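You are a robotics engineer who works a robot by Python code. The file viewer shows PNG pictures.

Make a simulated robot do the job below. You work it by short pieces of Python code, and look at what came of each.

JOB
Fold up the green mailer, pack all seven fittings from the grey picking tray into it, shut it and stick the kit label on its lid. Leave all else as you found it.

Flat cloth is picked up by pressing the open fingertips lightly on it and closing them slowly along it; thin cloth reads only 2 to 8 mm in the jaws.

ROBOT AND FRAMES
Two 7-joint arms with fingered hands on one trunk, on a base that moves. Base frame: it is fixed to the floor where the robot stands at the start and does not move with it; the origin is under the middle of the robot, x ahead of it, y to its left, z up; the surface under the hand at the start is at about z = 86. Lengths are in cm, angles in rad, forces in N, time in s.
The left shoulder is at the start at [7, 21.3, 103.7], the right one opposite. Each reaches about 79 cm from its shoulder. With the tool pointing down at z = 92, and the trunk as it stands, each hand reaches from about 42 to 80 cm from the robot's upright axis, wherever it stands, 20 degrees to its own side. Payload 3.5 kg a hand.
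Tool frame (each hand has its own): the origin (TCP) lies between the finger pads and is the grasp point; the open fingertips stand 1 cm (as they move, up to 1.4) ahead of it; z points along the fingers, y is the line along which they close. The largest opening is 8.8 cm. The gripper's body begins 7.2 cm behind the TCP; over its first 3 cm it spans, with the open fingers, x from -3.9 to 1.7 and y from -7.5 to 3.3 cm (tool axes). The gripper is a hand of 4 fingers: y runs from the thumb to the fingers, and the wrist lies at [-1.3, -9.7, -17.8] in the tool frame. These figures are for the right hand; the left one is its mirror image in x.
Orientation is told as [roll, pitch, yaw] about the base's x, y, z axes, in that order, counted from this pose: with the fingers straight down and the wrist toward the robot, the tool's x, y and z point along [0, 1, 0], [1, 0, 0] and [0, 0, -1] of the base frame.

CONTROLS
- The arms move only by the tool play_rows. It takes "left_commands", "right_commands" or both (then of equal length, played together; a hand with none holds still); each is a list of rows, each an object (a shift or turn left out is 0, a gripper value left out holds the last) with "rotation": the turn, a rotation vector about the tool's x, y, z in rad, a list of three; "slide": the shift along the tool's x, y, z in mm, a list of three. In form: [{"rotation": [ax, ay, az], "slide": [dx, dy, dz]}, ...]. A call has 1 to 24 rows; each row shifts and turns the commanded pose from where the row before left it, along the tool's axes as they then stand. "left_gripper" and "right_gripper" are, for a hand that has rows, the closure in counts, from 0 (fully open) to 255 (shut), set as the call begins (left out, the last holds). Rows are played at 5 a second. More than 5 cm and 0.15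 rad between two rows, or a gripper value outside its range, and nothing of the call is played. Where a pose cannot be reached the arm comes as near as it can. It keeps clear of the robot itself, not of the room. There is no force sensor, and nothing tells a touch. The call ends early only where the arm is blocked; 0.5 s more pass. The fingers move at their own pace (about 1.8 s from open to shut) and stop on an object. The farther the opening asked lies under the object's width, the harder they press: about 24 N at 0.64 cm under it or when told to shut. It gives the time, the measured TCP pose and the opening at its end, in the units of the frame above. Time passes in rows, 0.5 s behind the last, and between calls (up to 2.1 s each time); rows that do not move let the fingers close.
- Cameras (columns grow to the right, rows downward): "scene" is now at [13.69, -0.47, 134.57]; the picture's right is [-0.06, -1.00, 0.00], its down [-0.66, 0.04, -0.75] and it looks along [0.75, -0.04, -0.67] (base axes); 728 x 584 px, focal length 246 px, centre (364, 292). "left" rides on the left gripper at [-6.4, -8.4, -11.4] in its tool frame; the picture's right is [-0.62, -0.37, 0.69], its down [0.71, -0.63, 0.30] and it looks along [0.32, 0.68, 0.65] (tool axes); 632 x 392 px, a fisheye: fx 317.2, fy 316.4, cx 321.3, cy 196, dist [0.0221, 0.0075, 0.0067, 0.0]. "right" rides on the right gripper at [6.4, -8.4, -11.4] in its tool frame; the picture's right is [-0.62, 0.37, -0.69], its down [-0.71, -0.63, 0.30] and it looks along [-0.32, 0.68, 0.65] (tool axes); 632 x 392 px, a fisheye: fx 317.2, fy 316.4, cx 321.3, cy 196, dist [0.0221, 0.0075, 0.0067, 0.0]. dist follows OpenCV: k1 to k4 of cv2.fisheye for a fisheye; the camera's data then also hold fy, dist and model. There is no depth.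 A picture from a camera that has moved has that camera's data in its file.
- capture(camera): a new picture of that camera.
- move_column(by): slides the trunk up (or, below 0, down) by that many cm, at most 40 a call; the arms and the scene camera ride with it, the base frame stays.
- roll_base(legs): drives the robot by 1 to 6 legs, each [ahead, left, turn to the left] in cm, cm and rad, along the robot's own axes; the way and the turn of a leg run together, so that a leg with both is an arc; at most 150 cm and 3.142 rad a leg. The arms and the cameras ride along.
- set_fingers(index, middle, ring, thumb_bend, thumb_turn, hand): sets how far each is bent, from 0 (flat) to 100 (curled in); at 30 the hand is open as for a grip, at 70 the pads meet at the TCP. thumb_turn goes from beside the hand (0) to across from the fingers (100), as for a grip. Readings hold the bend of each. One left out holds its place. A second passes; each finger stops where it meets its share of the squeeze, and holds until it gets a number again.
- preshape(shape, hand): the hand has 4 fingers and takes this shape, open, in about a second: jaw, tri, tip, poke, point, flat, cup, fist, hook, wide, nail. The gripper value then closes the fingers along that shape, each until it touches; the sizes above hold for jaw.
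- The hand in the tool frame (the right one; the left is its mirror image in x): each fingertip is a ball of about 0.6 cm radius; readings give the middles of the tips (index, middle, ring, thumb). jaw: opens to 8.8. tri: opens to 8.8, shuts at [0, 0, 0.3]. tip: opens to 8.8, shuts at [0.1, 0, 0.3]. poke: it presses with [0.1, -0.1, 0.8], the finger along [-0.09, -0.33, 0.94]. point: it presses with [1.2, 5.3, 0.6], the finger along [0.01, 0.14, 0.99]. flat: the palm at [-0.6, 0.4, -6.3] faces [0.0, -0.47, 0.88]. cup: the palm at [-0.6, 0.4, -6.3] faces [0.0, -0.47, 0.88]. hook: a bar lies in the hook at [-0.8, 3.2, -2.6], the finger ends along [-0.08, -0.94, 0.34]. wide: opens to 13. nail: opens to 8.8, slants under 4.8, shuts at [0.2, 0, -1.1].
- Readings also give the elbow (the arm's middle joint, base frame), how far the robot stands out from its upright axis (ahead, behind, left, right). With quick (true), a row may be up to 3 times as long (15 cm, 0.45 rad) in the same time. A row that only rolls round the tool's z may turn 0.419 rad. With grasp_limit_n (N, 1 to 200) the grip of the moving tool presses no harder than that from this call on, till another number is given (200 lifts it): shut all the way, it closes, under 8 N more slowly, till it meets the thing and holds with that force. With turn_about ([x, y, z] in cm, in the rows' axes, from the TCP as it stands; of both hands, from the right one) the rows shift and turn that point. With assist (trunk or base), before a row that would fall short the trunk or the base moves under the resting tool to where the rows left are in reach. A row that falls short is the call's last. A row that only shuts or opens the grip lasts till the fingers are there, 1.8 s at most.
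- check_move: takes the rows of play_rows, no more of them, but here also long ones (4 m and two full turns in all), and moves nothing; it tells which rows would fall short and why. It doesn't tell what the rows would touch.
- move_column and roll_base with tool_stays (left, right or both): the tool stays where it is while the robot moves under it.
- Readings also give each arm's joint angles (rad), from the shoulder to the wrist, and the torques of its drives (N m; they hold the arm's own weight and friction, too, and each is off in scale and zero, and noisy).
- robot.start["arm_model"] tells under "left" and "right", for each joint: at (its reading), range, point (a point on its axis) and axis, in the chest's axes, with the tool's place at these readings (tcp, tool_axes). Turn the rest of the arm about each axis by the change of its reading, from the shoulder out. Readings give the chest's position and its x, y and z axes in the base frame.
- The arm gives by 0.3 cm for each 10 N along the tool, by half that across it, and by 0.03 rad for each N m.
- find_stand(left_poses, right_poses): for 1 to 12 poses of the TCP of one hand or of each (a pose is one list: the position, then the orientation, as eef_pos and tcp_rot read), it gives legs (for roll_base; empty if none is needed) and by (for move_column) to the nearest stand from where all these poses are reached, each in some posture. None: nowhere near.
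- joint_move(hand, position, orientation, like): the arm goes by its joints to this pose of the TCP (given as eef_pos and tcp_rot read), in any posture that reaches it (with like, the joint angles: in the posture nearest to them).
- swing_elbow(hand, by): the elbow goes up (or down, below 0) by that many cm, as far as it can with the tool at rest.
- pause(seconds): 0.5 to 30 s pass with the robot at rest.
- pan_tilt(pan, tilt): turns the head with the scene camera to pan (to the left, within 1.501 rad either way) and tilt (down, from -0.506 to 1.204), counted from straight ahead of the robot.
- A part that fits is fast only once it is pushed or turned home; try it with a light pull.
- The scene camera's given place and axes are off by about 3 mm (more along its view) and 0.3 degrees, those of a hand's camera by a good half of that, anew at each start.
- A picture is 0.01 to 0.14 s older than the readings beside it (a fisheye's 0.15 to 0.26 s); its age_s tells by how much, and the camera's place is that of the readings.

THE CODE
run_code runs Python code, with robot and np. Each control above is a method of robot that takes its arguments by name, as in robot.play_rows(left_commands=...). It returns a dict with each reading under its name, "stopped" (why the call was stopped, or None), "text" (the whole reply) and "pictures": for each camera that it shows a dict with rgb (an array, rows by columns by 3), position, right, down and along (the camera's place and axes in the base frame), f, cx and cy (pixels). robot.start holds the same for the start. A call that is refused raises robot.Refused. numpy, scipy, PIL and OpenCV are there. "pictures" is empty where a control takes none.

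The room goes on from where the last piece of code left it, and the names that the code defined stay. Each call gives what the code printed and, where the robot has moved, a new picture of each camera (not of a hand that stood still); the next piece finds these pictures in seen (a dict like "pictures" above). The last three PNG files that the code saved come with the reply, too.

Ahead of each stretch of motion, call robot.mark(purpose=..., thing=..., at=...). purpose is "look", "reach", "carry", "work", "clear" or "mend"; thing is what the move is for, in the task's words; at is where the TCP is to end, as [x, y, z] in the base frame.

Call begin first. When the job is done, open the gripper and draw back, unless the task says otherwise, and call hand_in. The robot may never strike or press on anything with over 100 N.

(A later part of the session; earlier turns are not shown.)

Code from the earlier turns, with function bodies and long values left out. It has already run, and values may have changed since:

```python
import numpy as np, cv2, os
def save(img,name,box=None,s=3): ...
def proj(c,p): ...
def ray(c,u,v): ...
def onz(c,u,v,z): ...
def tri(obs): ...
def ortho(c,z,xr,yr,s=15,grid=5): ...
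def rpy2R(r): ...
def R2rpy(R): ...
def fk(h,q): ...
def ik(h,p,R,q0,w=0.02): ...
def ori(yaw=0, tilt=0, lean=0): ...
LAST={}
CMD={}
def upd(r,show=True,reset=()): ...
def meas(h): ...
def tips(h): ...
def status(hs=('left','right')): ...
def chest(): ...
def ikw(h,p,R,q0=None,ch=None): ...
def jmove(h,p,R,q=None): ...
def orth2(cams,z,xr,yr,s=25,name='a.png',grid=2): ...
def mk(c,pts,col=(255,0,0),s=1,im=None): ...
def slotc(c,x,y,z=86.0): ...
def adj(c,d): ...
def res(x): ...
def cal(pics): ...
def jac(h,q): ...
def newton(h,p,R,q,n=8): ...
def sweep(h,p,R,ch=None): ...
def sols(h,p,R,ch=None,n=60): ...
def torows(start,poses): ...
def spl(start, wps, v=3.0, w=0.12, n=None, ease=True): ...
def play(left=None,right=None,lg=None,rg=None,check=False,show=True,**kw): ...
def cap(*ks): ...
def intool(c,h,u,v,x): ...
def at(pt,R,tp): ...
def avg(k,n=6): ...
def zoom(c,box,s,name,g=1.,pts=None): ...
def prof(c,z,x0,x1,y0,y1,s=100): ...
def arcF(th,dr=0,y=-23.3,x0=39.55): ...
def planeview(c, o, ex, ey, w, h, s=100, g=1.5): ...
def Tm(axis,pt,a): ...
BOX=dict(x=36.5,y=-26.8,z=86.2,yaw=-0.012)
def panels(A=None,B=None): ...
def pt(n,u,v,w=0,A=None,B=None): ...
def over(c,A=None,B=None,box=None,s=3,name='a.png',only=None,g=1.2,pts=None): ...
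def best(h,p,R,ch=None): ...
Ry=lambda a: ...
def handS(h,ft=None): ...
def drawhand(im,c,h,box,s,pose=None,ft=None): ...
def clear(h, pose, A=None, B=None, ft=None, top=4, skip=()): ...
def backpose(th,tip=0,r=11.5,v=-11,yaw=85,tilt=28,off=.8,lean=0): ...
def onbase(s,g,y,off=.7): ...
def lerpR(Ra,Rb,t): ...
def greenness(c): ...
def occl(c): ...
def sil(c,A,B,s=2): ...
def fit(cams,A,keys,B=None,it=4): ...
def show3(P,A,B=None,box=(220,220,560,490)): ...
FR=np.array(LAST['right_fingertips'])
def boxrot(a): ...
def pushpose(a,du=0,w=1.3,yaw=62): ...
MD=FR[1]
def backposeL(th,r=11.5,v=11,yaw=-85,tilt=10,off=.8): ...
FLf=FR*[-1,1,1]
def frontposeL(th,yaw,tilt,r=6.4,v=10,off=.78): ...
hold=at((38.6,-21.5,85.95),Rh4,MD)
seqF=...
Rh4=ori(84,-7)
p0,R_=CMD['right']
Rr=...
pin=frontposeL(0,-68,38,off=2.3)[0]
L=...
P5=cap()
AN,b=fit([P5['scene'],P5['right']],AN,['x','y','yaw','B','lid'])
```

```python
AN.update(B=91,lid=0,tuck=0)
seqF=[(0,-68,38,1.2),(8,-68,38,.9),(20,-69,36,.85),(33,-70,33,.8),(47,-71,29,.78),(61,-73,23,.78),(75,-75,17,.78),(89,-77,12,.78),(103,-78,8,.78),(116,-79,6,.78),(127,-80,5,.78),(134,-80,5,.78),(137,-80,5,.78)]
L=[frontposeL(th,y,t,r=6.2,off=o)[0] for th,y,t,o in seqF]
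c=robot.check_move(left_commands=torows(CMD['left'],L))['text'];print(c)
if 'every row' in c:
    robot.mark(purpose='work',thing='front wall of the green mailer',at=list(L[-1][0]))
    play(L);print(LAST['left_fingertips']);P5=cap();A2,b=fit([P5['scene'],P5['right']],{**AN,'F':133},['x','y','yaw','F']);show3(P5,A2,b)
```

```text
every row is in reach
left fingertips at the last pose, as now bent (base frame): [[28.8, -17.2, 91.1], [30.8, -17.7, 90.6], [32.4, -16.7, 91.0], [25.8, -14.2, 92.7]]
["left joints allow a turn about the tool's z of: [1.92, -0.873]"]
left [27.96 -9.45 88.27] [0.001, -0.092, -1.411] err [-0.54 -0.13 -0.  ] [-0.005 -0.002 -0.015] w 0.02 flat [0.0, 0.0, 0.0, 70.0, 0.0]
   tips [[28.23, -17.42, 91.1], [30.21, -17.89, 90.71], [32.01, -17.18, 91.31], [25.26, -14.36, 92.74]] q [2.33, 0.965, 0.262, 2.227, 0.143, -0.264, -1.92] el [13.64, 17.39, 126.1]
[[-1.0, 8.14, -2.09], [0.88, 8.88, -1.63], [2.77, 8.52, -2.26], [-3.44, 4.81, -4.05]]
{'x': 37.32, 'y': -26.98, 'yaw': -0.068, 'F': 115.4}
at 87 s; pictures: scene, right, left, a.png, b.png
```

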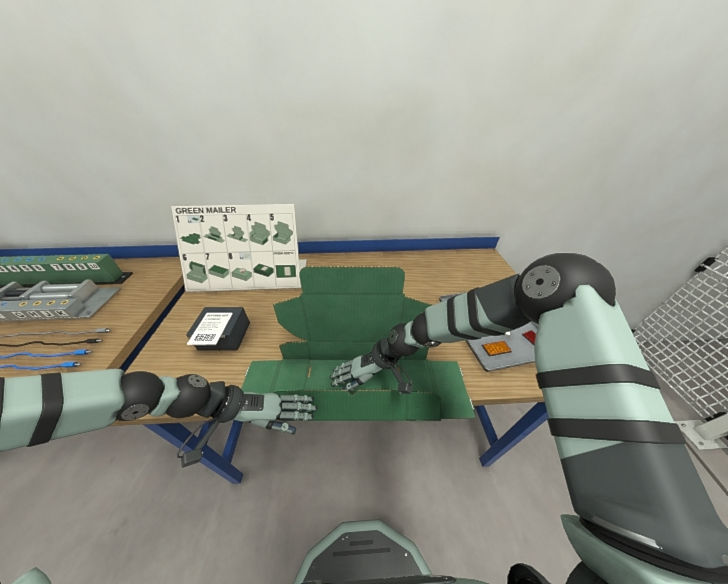

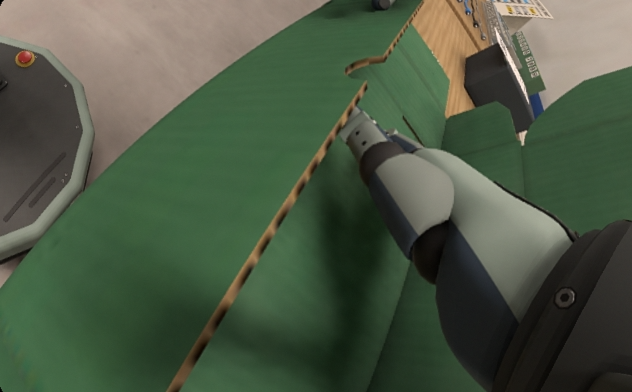

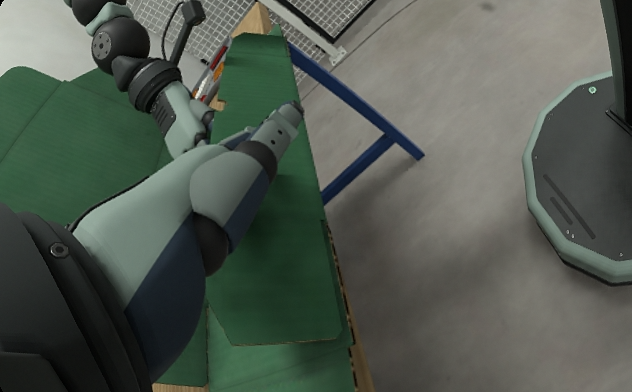

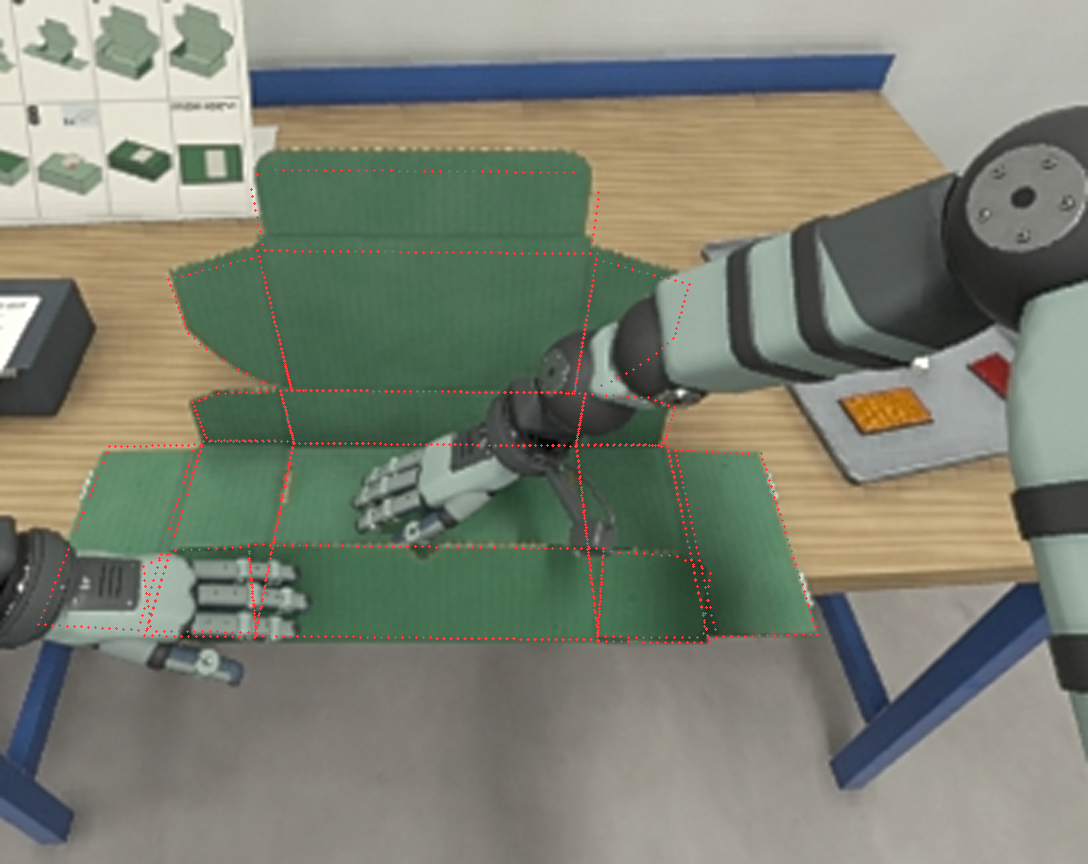

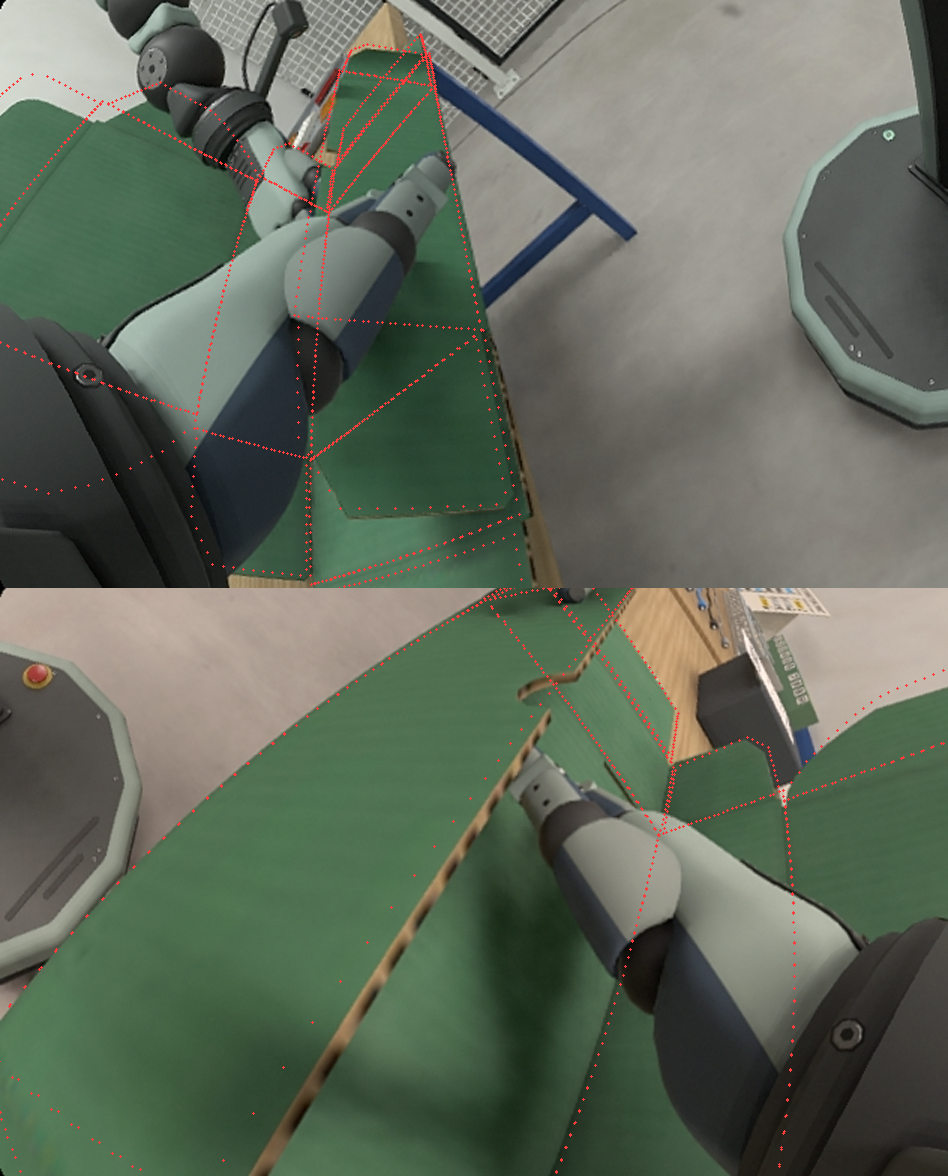

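```python
A2,b=fit([P5['scene'],P5['left'],P5['right']],{**AN,'F':118,'B':88},['x','y','yaw','F','B','lid'],b);BOX.update(b);AN=A2
p0,R_=CMD['right']
L=[frontposeL(th,-82,3,r=r,v=v)[0] for th,r,v in [(128,6.3,9),(134,6.3,8),(139,6.2,7),(143,6.1,6.5),(144,6.1,6.5)]]
Rr=[(p0+[0,0,-.15],R_)]
print(clear('right',meas('right'),{**AN,'F':137},skip=('base',)))
c=robot.check_move(left_commands=torows(CMD['left'],L))['text'];print(c)
if 'every row' in c:
    robot.mark(purpose='work',thing='front wall of the green mailer',at=list(L[-1][0]))
    play(L,Rr);print(LAST['left_fingertips']);P5=cap();A2,b=fit([P5['scene'],P5['left'],P5['right']],{**AN,'F':135},['x','y','yaw','F','B','lid']);show3(P5,A2,b)
```

```text
{'x': 37.23, 'y': -26.87, 'yaw': -0.057, 'F': 117.8, 'B': 87.2, 'lid': 0.1}
middle_tip/table:0.1 thumb/F+:0.1 thumb_tip/F+:0.8 index/F+:1.3
every row is in reach
left fingertips at the last pose, as now bent (base frame): [[30.0, -20.5, 90.5], [32.0, -21.1, 90.0], [33.8, -20.4, 90.7], [27.2, -17.5, 92.2]]
["left joints allow a turn about the tool's z of: [1.92, -1.047]", "right joints allow a turn about the tool's z of: [1.92, -2.443]"]
left [ 29.8  -12.59  88.23] [0.005, -0.071, -1.439] err [-0.22 -0.05  0.26] [-0.018 -0.007 -0.008] w 0.02 flat [0.0, 0.0, 0.0, 70.0, 0.0]
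   tips [[29.85, -20.63, 90.89], [31.81, -21.14, 90.49], [33.65, -20.31, 91.05], [26.96, -17.52, 92.59]] q [2.225, 0.824, 0.38, 2.182, 0.098, -0.223, -1.827] el [17.19, 14.91, 126.49]
right [ 37.78 -30.    85.72] [-0.012, 0.084, 1.447] err [0.37 0.4  0.53] [ 0.037 -0.016 -0.018] w 0.0 flat [0.0, 0.0, 0.0, 70.0, 0.0]
   tips [[37.78, -21.73, 86.99], [39.78, -21.09, 86.62], [41.42, -22.02, 87.04], [34.96, -24.66, 89.29]] q [2.065, 0.164, 0.464, 1.77, -0.072, -0.229, -1.37] el [25.88, -52.03, 127.69]
[[-1.0, 8.14, -2.09], [0.88, 8.88, -1.63], [2.81, 8.34, -2.22], [-3.44, 4.81, -4.05]]
{'x': 37.17, 'y': -26.92, 'yaw': -0.059, 'F': 133.9, 'B': 87.7, 'lid': -0.7}
at 88 s; pictures: scene, left, a.png, b.png
```

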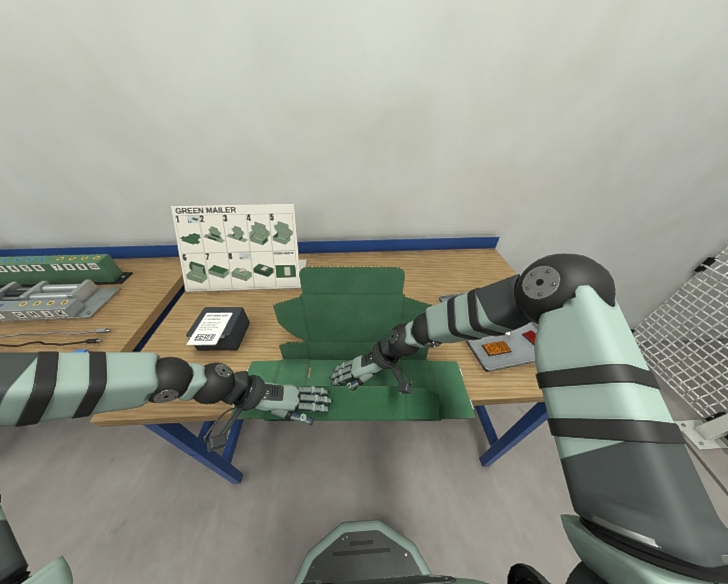

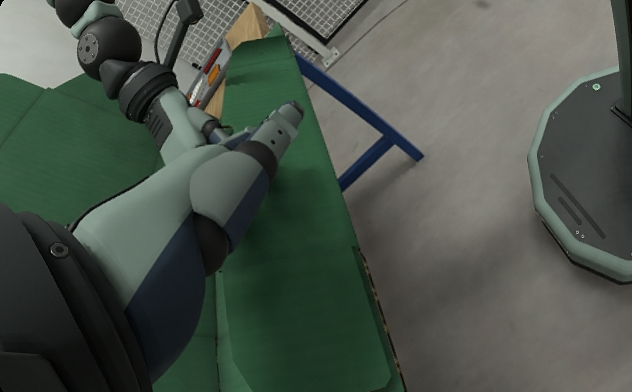

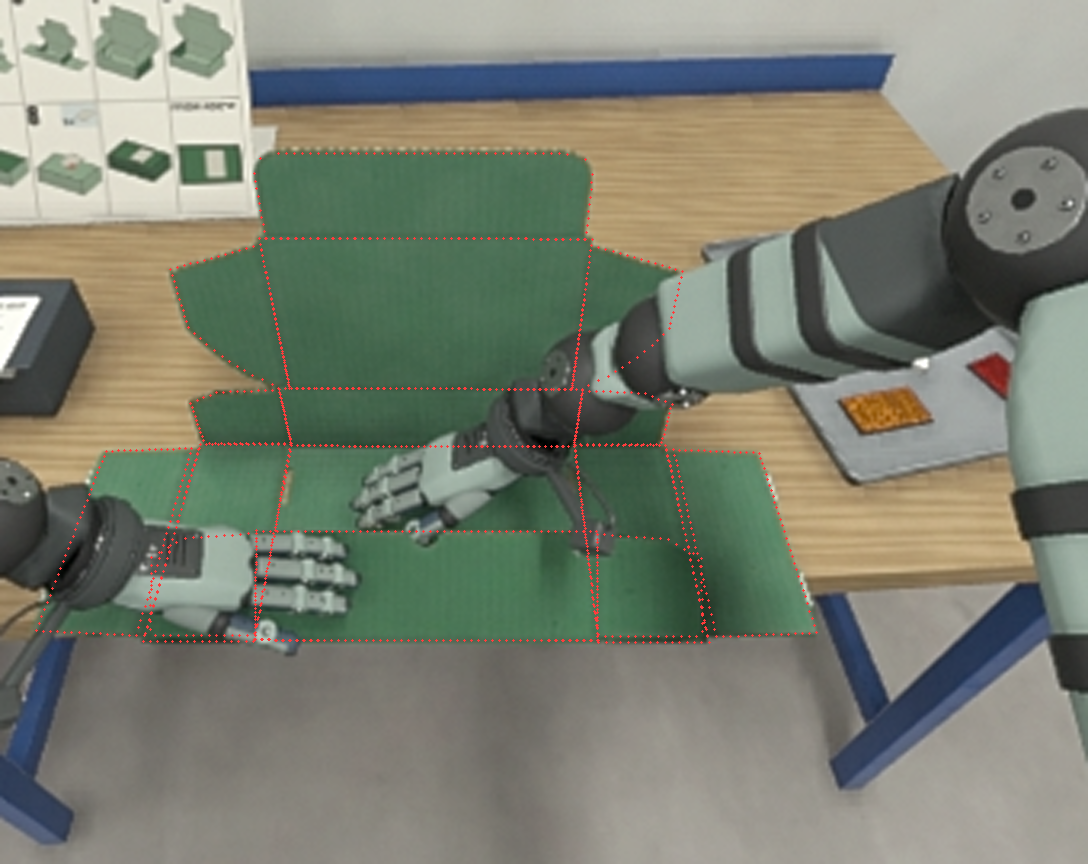

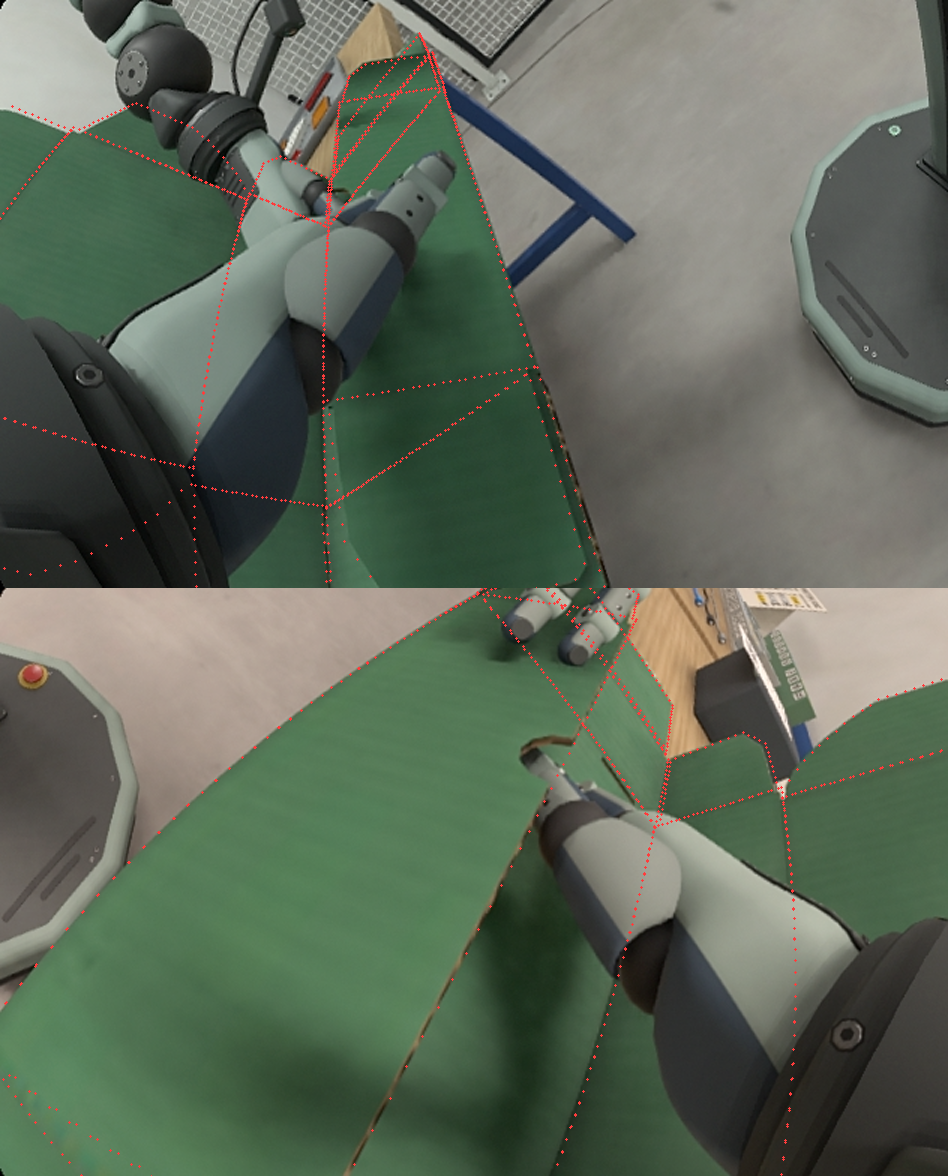

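```python
BOX.update(b);AN.update(F=90,B=87.5,lid=0)
def touchpose(h,panel,u,v,A,R,off=.78,ft=None,B=None,ids=(0,1,2),soft=.25):
    # the fingertip nearest to the panel's outer face stands at (u,v), off from its inner face
    ft=np.array(FR if h=='right' else FLf) if ft is None else np.array(ft)
    T=panels(A,B)[panel][0];n=T[:3,2];W=ft[list(ids)]@R.T;d=W@n
    w=np.exp((d-d.max())/soft);w/=w.sum();c=w@W;c=c+n*(d.max()-c@n)
    return (pt(panel,u,v,-off,A,B)-c,R)
def earpose(h,ear,phi,yaw,tilt,r=5.8,ht=4.3,off=.78,A=None):
    A={**AN,**(A or {}),ear:phi};q=-1 if ear[1]=='F' else 1;s=1 if ear[2]=='L' else -1
    return touchpose(h,ear,q*(8.2+ht),s*(12.55+r),A,ori(yaw,tilt),off),A
L=[frontposeL(th,y,t,r=r,v=v)[0] for th,y,t,r,v in [(146,-82,3,6.1,6.5),(138,-82,3,6.2,6.5),(124,-81,4,6.2,7),(108,-80,5,6.2,8),(92,-78,6,6.2,9.5),(78,-75,6,6.,12)]]
e0=earpose('left','eFL',0,-70,6,off=2.6)[0]
L+=spl(L[-1],[e0],n=3,ease=False)
print([clear('left',x,AN,ft=FLf,top=1) for x in L[4:]])
for phi,yaw in [(0,-70),(25,-72),(50,-78),(75,-86),(100,-95),(120,-102),(132,-105)]:
    ps,A=earpose('left','eFL',phi,yaw,5);print(phi,ps[0].round(1),clear('left',ps,A,ft=FLf,top=4),'|',clear('right',meas('right'),A,top=2,skip=('base',)),best('left',*ps))
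c=robot.check_move(left_commands=torows(CMD['left'],L))['text'];print(c)
if 'every row' in c:
    robot.mark(purpose='reach',thing='front left ear of the green mailer',at=list(L[-1][0]))
    play(L);P5=cap();AN,b=fit([P5['scene'],P5['left'],P5['right']],AN,['x','y','yaw','F','B','lid']);BOX.update(b);show3(P5,AN)
```

```text
['ring_tip/F-:-0.2', 'ring_tip/F-:1.3', 'ring_tip/eFL-:1.4', 'ring_tip/eFL-:1.6', 'ring_tip/eFL-:1.8']
0 [23.9 -1.5 87.8] ring_tip/eFL-:0.0 ring/eFL-:0.3 middle_tip/eFL-:1.5 middle/eFL-:1.8 | middle_tip/table:-0.0 cam/F+:2.8 0.0 m0.22 q[ 2.3  0.4 -0.6  2.3 -0.9 -0.2 -1.9] el[ 20.   8. 132.]
25 [26.7 -1.6 87.8] ring_tip/eFL-:0.0 ring/eFL-:0.6 middle_tip/eFL-:0.8 middle/eFL-:1.4 | middle_tip/table:-0.0 cam/F+:2.8 0.0 m0.32 q[ 2.3  0.4 -0.6  2.2 -0.9 -0.3 -1.8] el[ 21.   8. 132.]
50 [30.1 -2.1 87.9] ring_tip/eFL-:0.0 middle_tip/eFL-:0.2 ring/eFL-:0.7 middle/eFL-:0.9 | middle_tip/table:-0.0 cam/F+:2.8 0.0 m0.47 q[ 2.3  0.4 -0.4  2.  -0.8 -0.4 -1.7] el[ 21.   8. 131.]
75 [33.5 -3.4 88. ] middle_tip/eFL-:0.0 ring_tip/eFL-:0.5 middle/eFL-:0.9 index_tip/eFL-:1.2 | middle_tip/table:-0.0 cam/F+:2.8 0.0 m0.64 q[ 2.2  0.4 -0.3  1.9 -0.7 -0.5 -1.7] el[ 22.   7. 130.]
100 [35.5 -5.7 88. ] middle_tip/eFL-:0.0 index_tip/eFL-:0.7 middle/eFL-:0.9 ring_tip/eFL-:1.0 | middle_tip/table:-0.0 cam/F+:2.8 0.0 m0.76 q[ 2.2  0.4 -0.1  1.8 -0.7 -0.6 -1.7] el[ 23.   7. 129.]
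120 [36.4 -8.  88. ] middle_tip/eFL-:0.0 index_tip/eFL-:0.3 middle/eFL-:0.8 index/eFL-:0.9 | middle_tip/table:-0.0 cam/F+:2.8 0.0 m0.78 q[ 2.1  0.4 -0.1  1.7 -0.6 -0.7 -1.7] el[ 24.   5. 128.]
132 [36.6 -9.6 87.9] index_tip/eFL-:0.0 middle_tip/eFL-:0.1 index/eFL-:0.6 middle/eFL-:0.8 | middle_tip/table:-0.0 cam/F+:2.8 0.0 m0.76 q[ 2.1  0.4 -0.   1.7 -0.6 -0.7 -1.8] el[ 25.   4. 128.]
every row is in reach
left fingertips at the last pose, as now bent (base frame): [[23.8, -9.1, 90.6], [25.9, -9.2, 90.1], [27.4, -8.0, 90.7], [20.3, -6.6, 92.1]]
["left joints allow a turn about the tool's z of: [1.396, -0.349]"]
left [21.89 -1.27 87.58] [0.001, -0.104, -1.224] err [-0.26  0.16 -0.05] [ 0.001 -0.001 -0.002] w 0.02 flat [0.0, 0.0, 0.0, 70.0, 0.0]
   tips [[23.63, -9.02, 90.5], [25.66, -9.12, 90.12], [27.15, -7.82, 90.45], [20.13, -6.54, 92.1]] q [2.937, 1.089, -0.538, 2.356, 0.063, -0.286, -2.093] el [3.93, 20.54, 127.19]
{'x': 37.04, 'y': -26.77, 'yaw': -0.055, 'F': 93.7, 'B': 88.2, 'lid': -1.7}
at 91 s; pictures: scene, left, a.png, b.png
```

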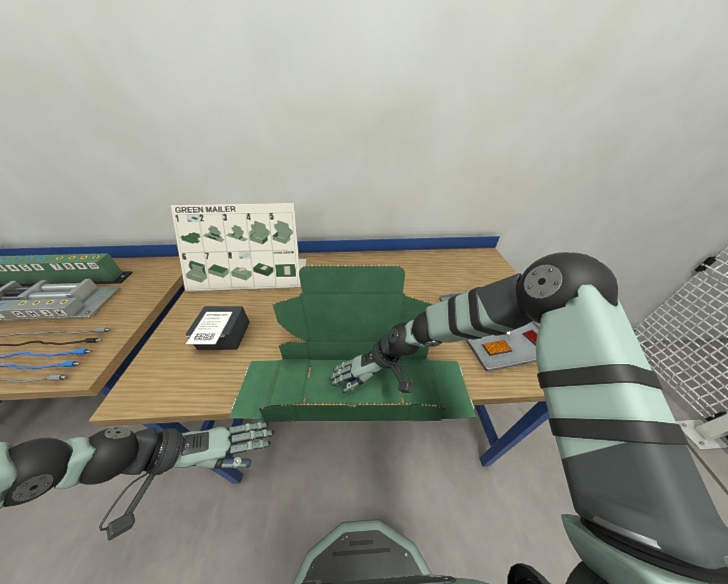

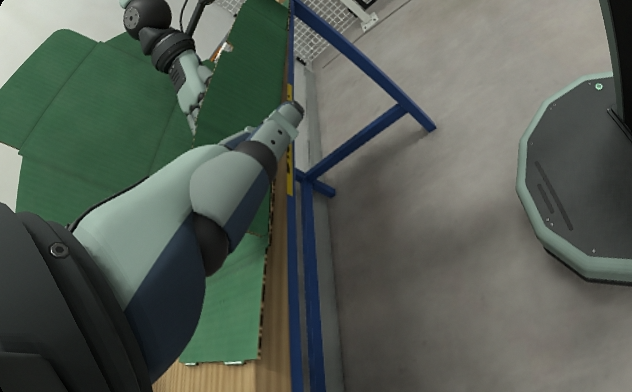

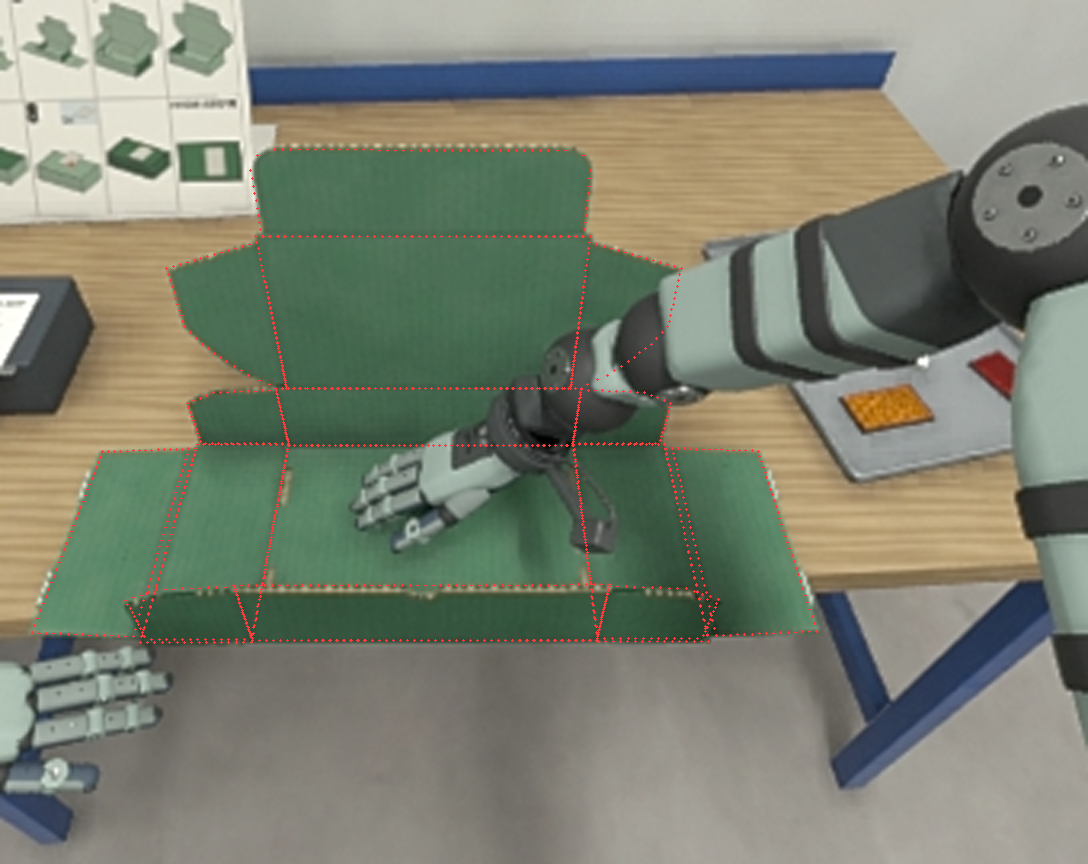

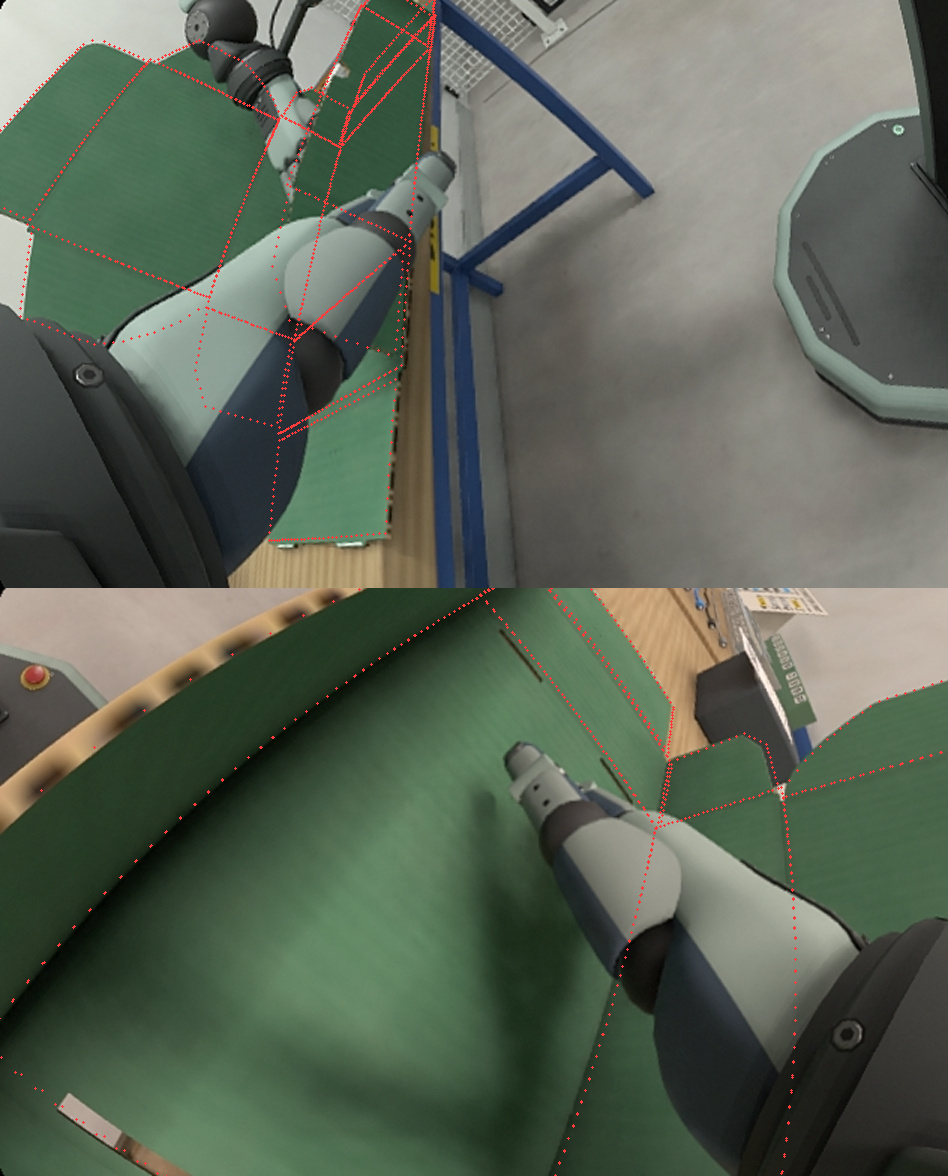

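```python
AN.update(F=92,B=87,lid=0)
seqE=[(0,-70,1.5),(8,-70,.78),(25,-72,.78),(44,-76,.78),(63,-82,.78),(82,-88,.78),(100,-94,.78),(115,-99,.78),(126,-102,.78),(133,-103,.78),(134,-103,.78),(124,-102,.78),(106,-100,.78),(88,-97,1.2),(78,-95,2.4)]
L=[earpose('left','eFL',phi,yaw,5,off=o)[0] for phi,yaw,o in seqE]
c=robot.check_move(left_commands=torows(CMD['left'],L))['text'];print(c)
if 'every row' in c:
    robot.mark(purpose='work',thing='front left ear of the green mailer',at=list(L[9][0]))
    play(L);P5=cap();show3(P5,{**AN,'eFL':88})
```

```text
every row is in reach
left fingertips at the last pose, as now bent (base frame): [[32.6, -9.6, 90.6], [34.5, -10.6, 90.2], [36.3, -10.0, 90.5], [30.5, -5.9, 92.2]]
["left joints allow a turn about the tool's z of: [1.745, -5.76]"]
left [34.22 -1.86 87.86] [-0.001, -0.088, -1.658] err [-0.19 -0.    0.06] [-0.001  0.001 -0.   ] w 0.02 flat [0.0, 0.0, 1.0, 70.0, 0.0]
   tips [[32.54, -9.67, 90.66], [34.34, -10.61, 90.26], [36.24, -10.06, 90.6], [30.41, -5.98, 92.32]] q [2.255, 0.756, 0.101, 1.772, -0.108, -0.78, -2.049] el [17.85, 13.87, 127.37]
at 94 s; pictures: scene, left, a.png, b.png
```

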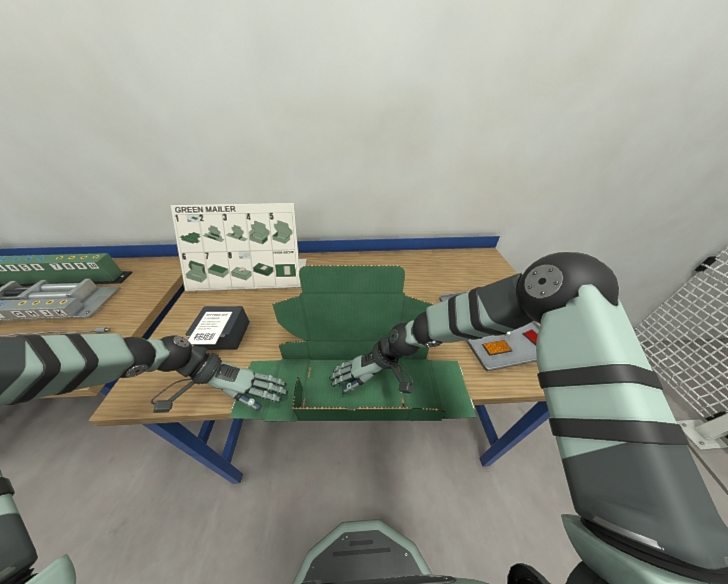

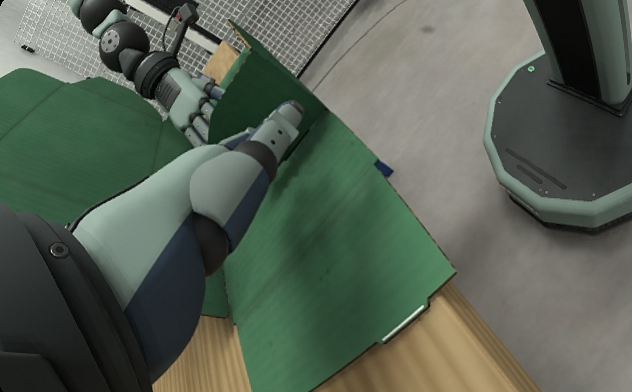

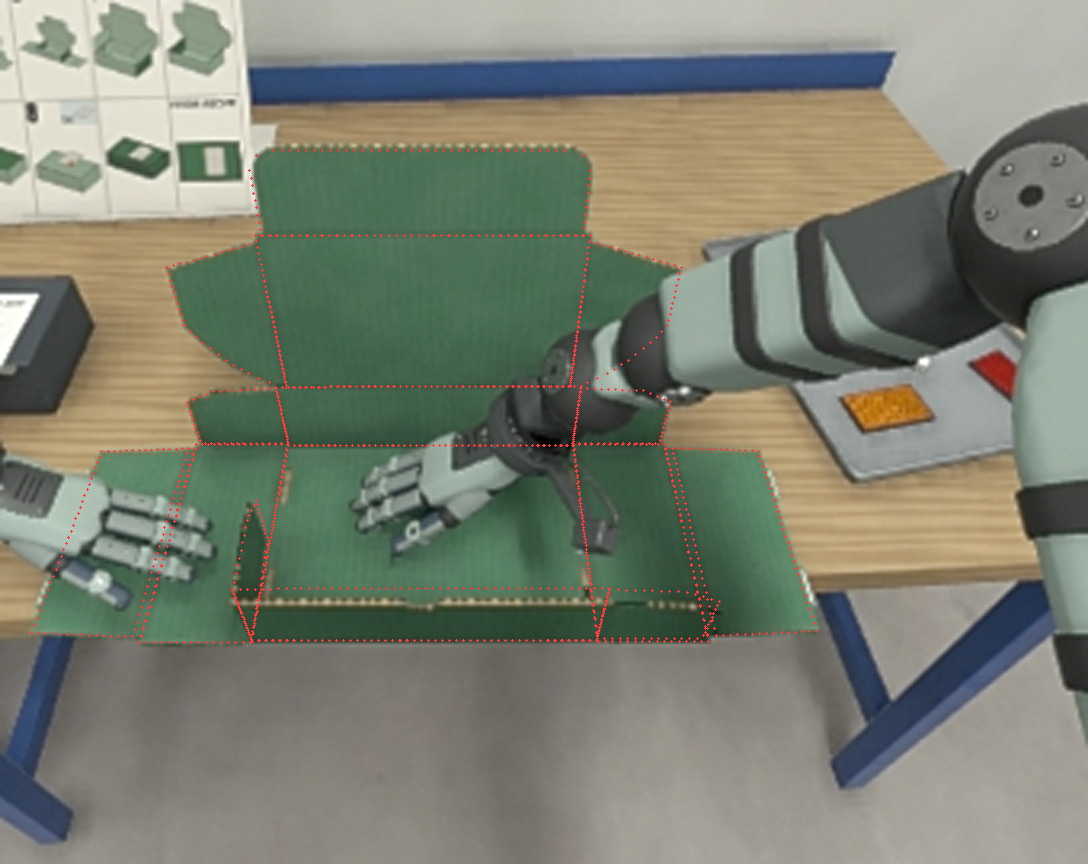

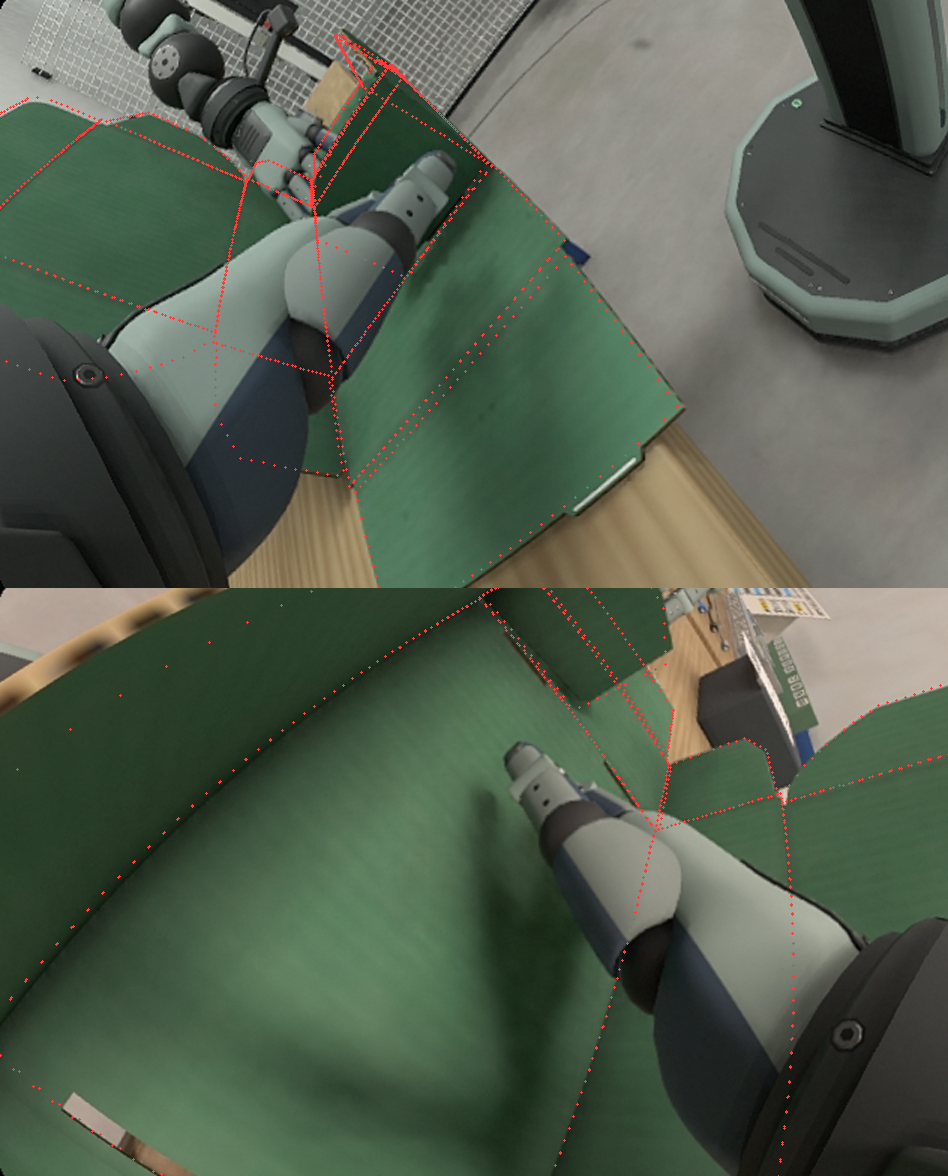

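```python
AN.update(F=85,eFL=89,B=88)
seqB=[(0,-92,2.2,5.),(8,-92,.78,4.8),(25,-92,.78,4.6),(44,-92,.78,4.4),(63,-92,.78,4.3),(82,-90,.78,4.3),(100,-86,.78,4.3),(115,-81,.78,4.3),(125,-78,.78,4.3),(131,-77,.78,4.3),(132,-77,.78,4.3),(122,-78,.78,4.3),(105,-80,.78,4.3),(88,-82,1.2,4.5),(78,-82,2.4,5)]
Lb=[]
for phi,yaw,o,ht in seqB:
    ps,A=earpose('left','eBL',phi,yaw,3,off=o,ht=ht);Lb.append(ps);print(phi,ps[0].round(1),clear('left',ps,A,ft=FLf,top=4),'|',clear('right',meas('right'),A,top=2,skip=('base',)))
La=spl(CMD['left'],[((39,2.5,89),ori(-93,3)),((45,4.3,89.5),ori(-92,3)),((50,3,89.6),ori(-92,3)),Lb[0]],v=4)
print([clear('left',x,AN,ft=FLf,top=1) for x in La])
play(La+Lb[1:12],check=True)
```

```text
0 [49.8 -1.2 88.6] thumb_tip/eBL+:1.0 index/eBL-:1.3 index_tip/eBL-:1.4 thumb/eBL+:1.8 | middle_tip/table:0.0 cam/F+:3.1
8 [47.6 -1.  88.5] index/eBL-:0.0 index_tip/eBL-:0.0 thumb_tip/eBL+:1.6 middle/eBL-:1.7 | middle_tip/table:0.0 cam/F+:3.1
25 [45.8 -1.2 88.3] index_tip/eBL-:0.0 index/eBL-:0.2 middle_tip/eBL-:1.3 middle/eBL-:1.6 | middle_tip/table:0.0 cam/F+:3.1
44 [44.  -1.9 88.2] index_tip/eBL-:0.0 index/eBL-:0.4 middle_tip/eBL-:0.7 middle/eBL-:1.2 | middle_tip/table:0.0 cam/F+:3.1
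63 [41.8 -2.8 88.3] index_tip/eBL-:0.0 middle_tip/eBL-:0.0 index/eBL-:0.5 middle/eBL-:0.7 | middle_tip/table:0.0 cam/F+:3.1
82 [39.8 -4.  88.5] middle_tip/eBL-:0.0 index_tip/eBL-:0.6 middle/eBL-:0.8 ring_tip/eBL-:1.1 | middle_tip/table:0.0 cam/F+:3.1
100 [38.6 -5.9 88.5] middle_tip/eBL-:0.0 ring_tip/eBL-:0.6 index_tip/eFL-:0.8 middle/eBL-:0.8 | middle_tip/table:0.0 cam/F+:3.1
115 [37.7 -7.8 88.5] middle_tip/eBL-:0.0 index/eFL-:0.3 ring_tip/eBL-:0.3 thumb_tip/eFL-:0.5 | middle_tip/table:0.0 cam/F+:3.1
125 [37.2 -9.2 88.4] thumb_tip/eFL+:-0.4 thumb/eFL-:-0.2 middle_tip/eBL-:0.0 ring_tip/eBL-:0.0 | middle_tip/table:0.0 middle_tip/eBL+:1.9
131 [37.1 -9.9 88.3] thumb/eFL+:-0.8 ring_tip/eBL-:0.0 middle_tip/eBL-:0.2 index/eFL+:0.4 | middle_tip/table:0.0 middle_tip/eBL+:1.3
132 [ 37.  -10.1  88.3] thumb/eFL+:-0.7 ring_tip/eBL-:0.0 middle_tip/eBL-:0.2 index/eFL+:0.4 | middle_tip/table:0.0 middle_tip/eBL+:1.2
122 [37.3 -8.7 88.4] thumb_tip/eFL-:-0.6 middle_tip/eBL-:0.0 ring_tip/eBL-:0.1 index/eFL-:0.2 | middle_tip/table:0.0 middle_tip/eBL+:2.3
105 [37.8 -6.6 88.5] middle_tip/eBL-:0.0 index/eFL-:0.7 ring_tip/eBL-:0.7 index_tip/eFL+:0.8 | middle_tip/table:0.0 cam/F+:3.1
88 [38.5 -4.4 88.7] middle_tip/eBL-:0.4 index_tip/eBL-:1.0 middle/eBL-:1.2 index/eBL-:1.6 | middle_tip/table:0.0 cam/F+:3.1
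78 [39.7 -2.4 89.1] middle_tip/eBL-:1.6 index_tip/eBL-:1.8 index/eBL-:2.4 middle/eBL-:2.4 | middle_tip/table:0.0 cam/F+:3.1
['middle_tip/oL+:3.9', 'middle_tip/oL+:4.3', 'ring_tip/eBL+:2.9', 'middle_tip/eBL+:2.0', 'index_tip/eBL-:2.5', 'index_tip/eBL-:1.7', 'thumb_tip/eBL+:1.0']
every row is in reach
left fingertips at the last pose, as now bent (base frame): [[37.9, -16.8, 91.0], [39.9, -17.2, 90.5], [41.5, -16.1, 90.9], [34.8, -13.9, 92.7]]
at 94 s; pictures: scene
```

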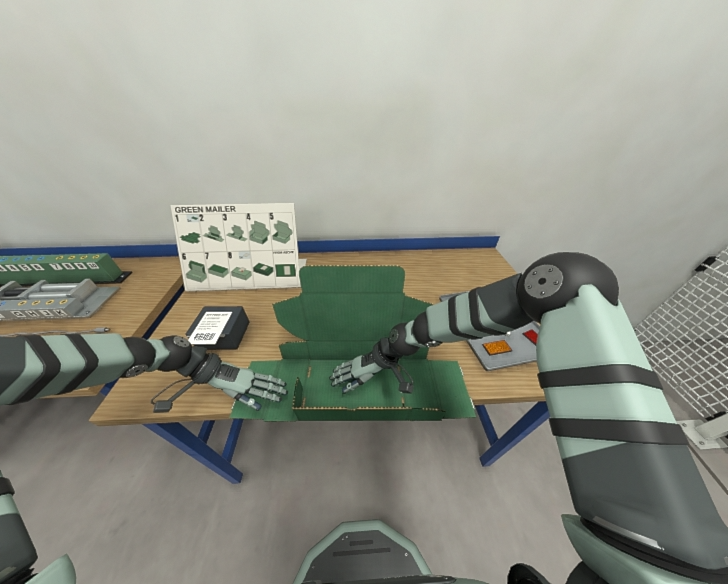

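```python
seqB=[(0,-92,2.2,5.,3,5.8),(8,-92,.78,4.9,3,5.8),(25,-92,.78,4.8,2,5.8),(44,-92,.78,4.8,1,5.7),(63,-93,.78,4.9,-1,5.6),(82,-94,.78,5.,-4,5.5),(100,-95,.78,5.2,-7,5.4),(115,-95,.78,5.3,-10,5.3),(126,-95,.78,5.3,-11,5.2),(133,-95,.78,5.3,-12,5.2),(134,-95,.78,5.3,-12,5.2),(123,-95,.78,5.3,-11,5.2),(105,-95,.78,5.3,-9,5.3),(88,-94,1.2,5.3,-6,5.4),(78,-92,2.4,5.5,-4,5.5)]
Lb=[];cs=[]
for phi,yaw,o,ht,tl,r in seqB:
    ps,A=earpose('left','eBL',phi,yaw,tl,off=o,ht=ht,r=r);Lb.append(ps);s=clear('left',ps,A,ft=FLf,top=2,skip=('eBL',));cs.append(float(s.split()[0].split(':')[1]));print(phi,s)
La=spl(CMD['left'],[((39,2.5,89),ori(-93,3)),((45,4.3,89.5),ori(-92,3)),((50,3,89.6),ori(-92,3)),Lb[0]],v=4)
if min(cs)>.3:
    robot.mark(purpose='work',thing='back left ear of the green mailer',at=list(Lb[9][0]))
    play(La+Lb[1:]);P5=cap();AN['eBL']=88;AN,b=fit([P5['scene'],P5['right']],AN,['x','y','yaw','B','lid']);BOX.update(b);show3(P5,AN)
```

```text
0 middle_tip/table:4.1 index_tip/oL+:4.8
8 middle_tip/table:4.0 middle_tip/oL+:4.2
25 middle_tip/oL+:3.8 middle_tip/table:4.0
44 middle_tip/B+:3.6 middle_tip/oL+:3.9
63 ring_tip/B+:3.4 ring/B+:4.0
82 index_tip/eFL-:2.6 index/eFL-:3.0
100 index_tip/eFL-:1.1 index/eFL-:1.3
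115 index/eFL+:0.6 index_tip/eFL+:0.9
126 thumb_tip/eFL-:0.5 index/eFL+:1.1
133 thumb_tip/eFL-:0.4 thumb/eFL-:1.2
134 thumb_tip/eFL-:0.4 thumb/eFL-:1.1
123 thumb_tip/eFL-:0.7 index/eFL+:0.9
105 index_tip/eFL+:0.8 index/eFL-:0.9
88 index_tip/eFL-:2.4 index/eFL-:2.8
78 index_tip/eFL-:4.4 ring/dL+:4.4
["left joints allow a turn about the tool's z of: [2.094, -5.236]"]
left [40.93 -2.07 90.77] [-0.002, 0.066, -1.609] err [-0.18 -0.08  0.01] [-0.004  0.002 -0.003] w 8.05 flat [0.0, 1.0, 0.0, 70.0, 0.0]
   tips [[39.61, -10.11, 92.26], [41.44, -11.15, 91.89], [43.42, -10.51, 92.2], [37.31, -7.0, 94.5]] q [2.229, 0.607, 0.22, 1.587, -0.005, -0.827, -1.911] el [20.0, 9.92, 128.59]
{'x': 37.23, 'y': -27.02, 'yaw': -0.037, 'B': 82.7, 'lid': 0.4}
at 99 s; pictures: scene, left, a.png, b.png
```

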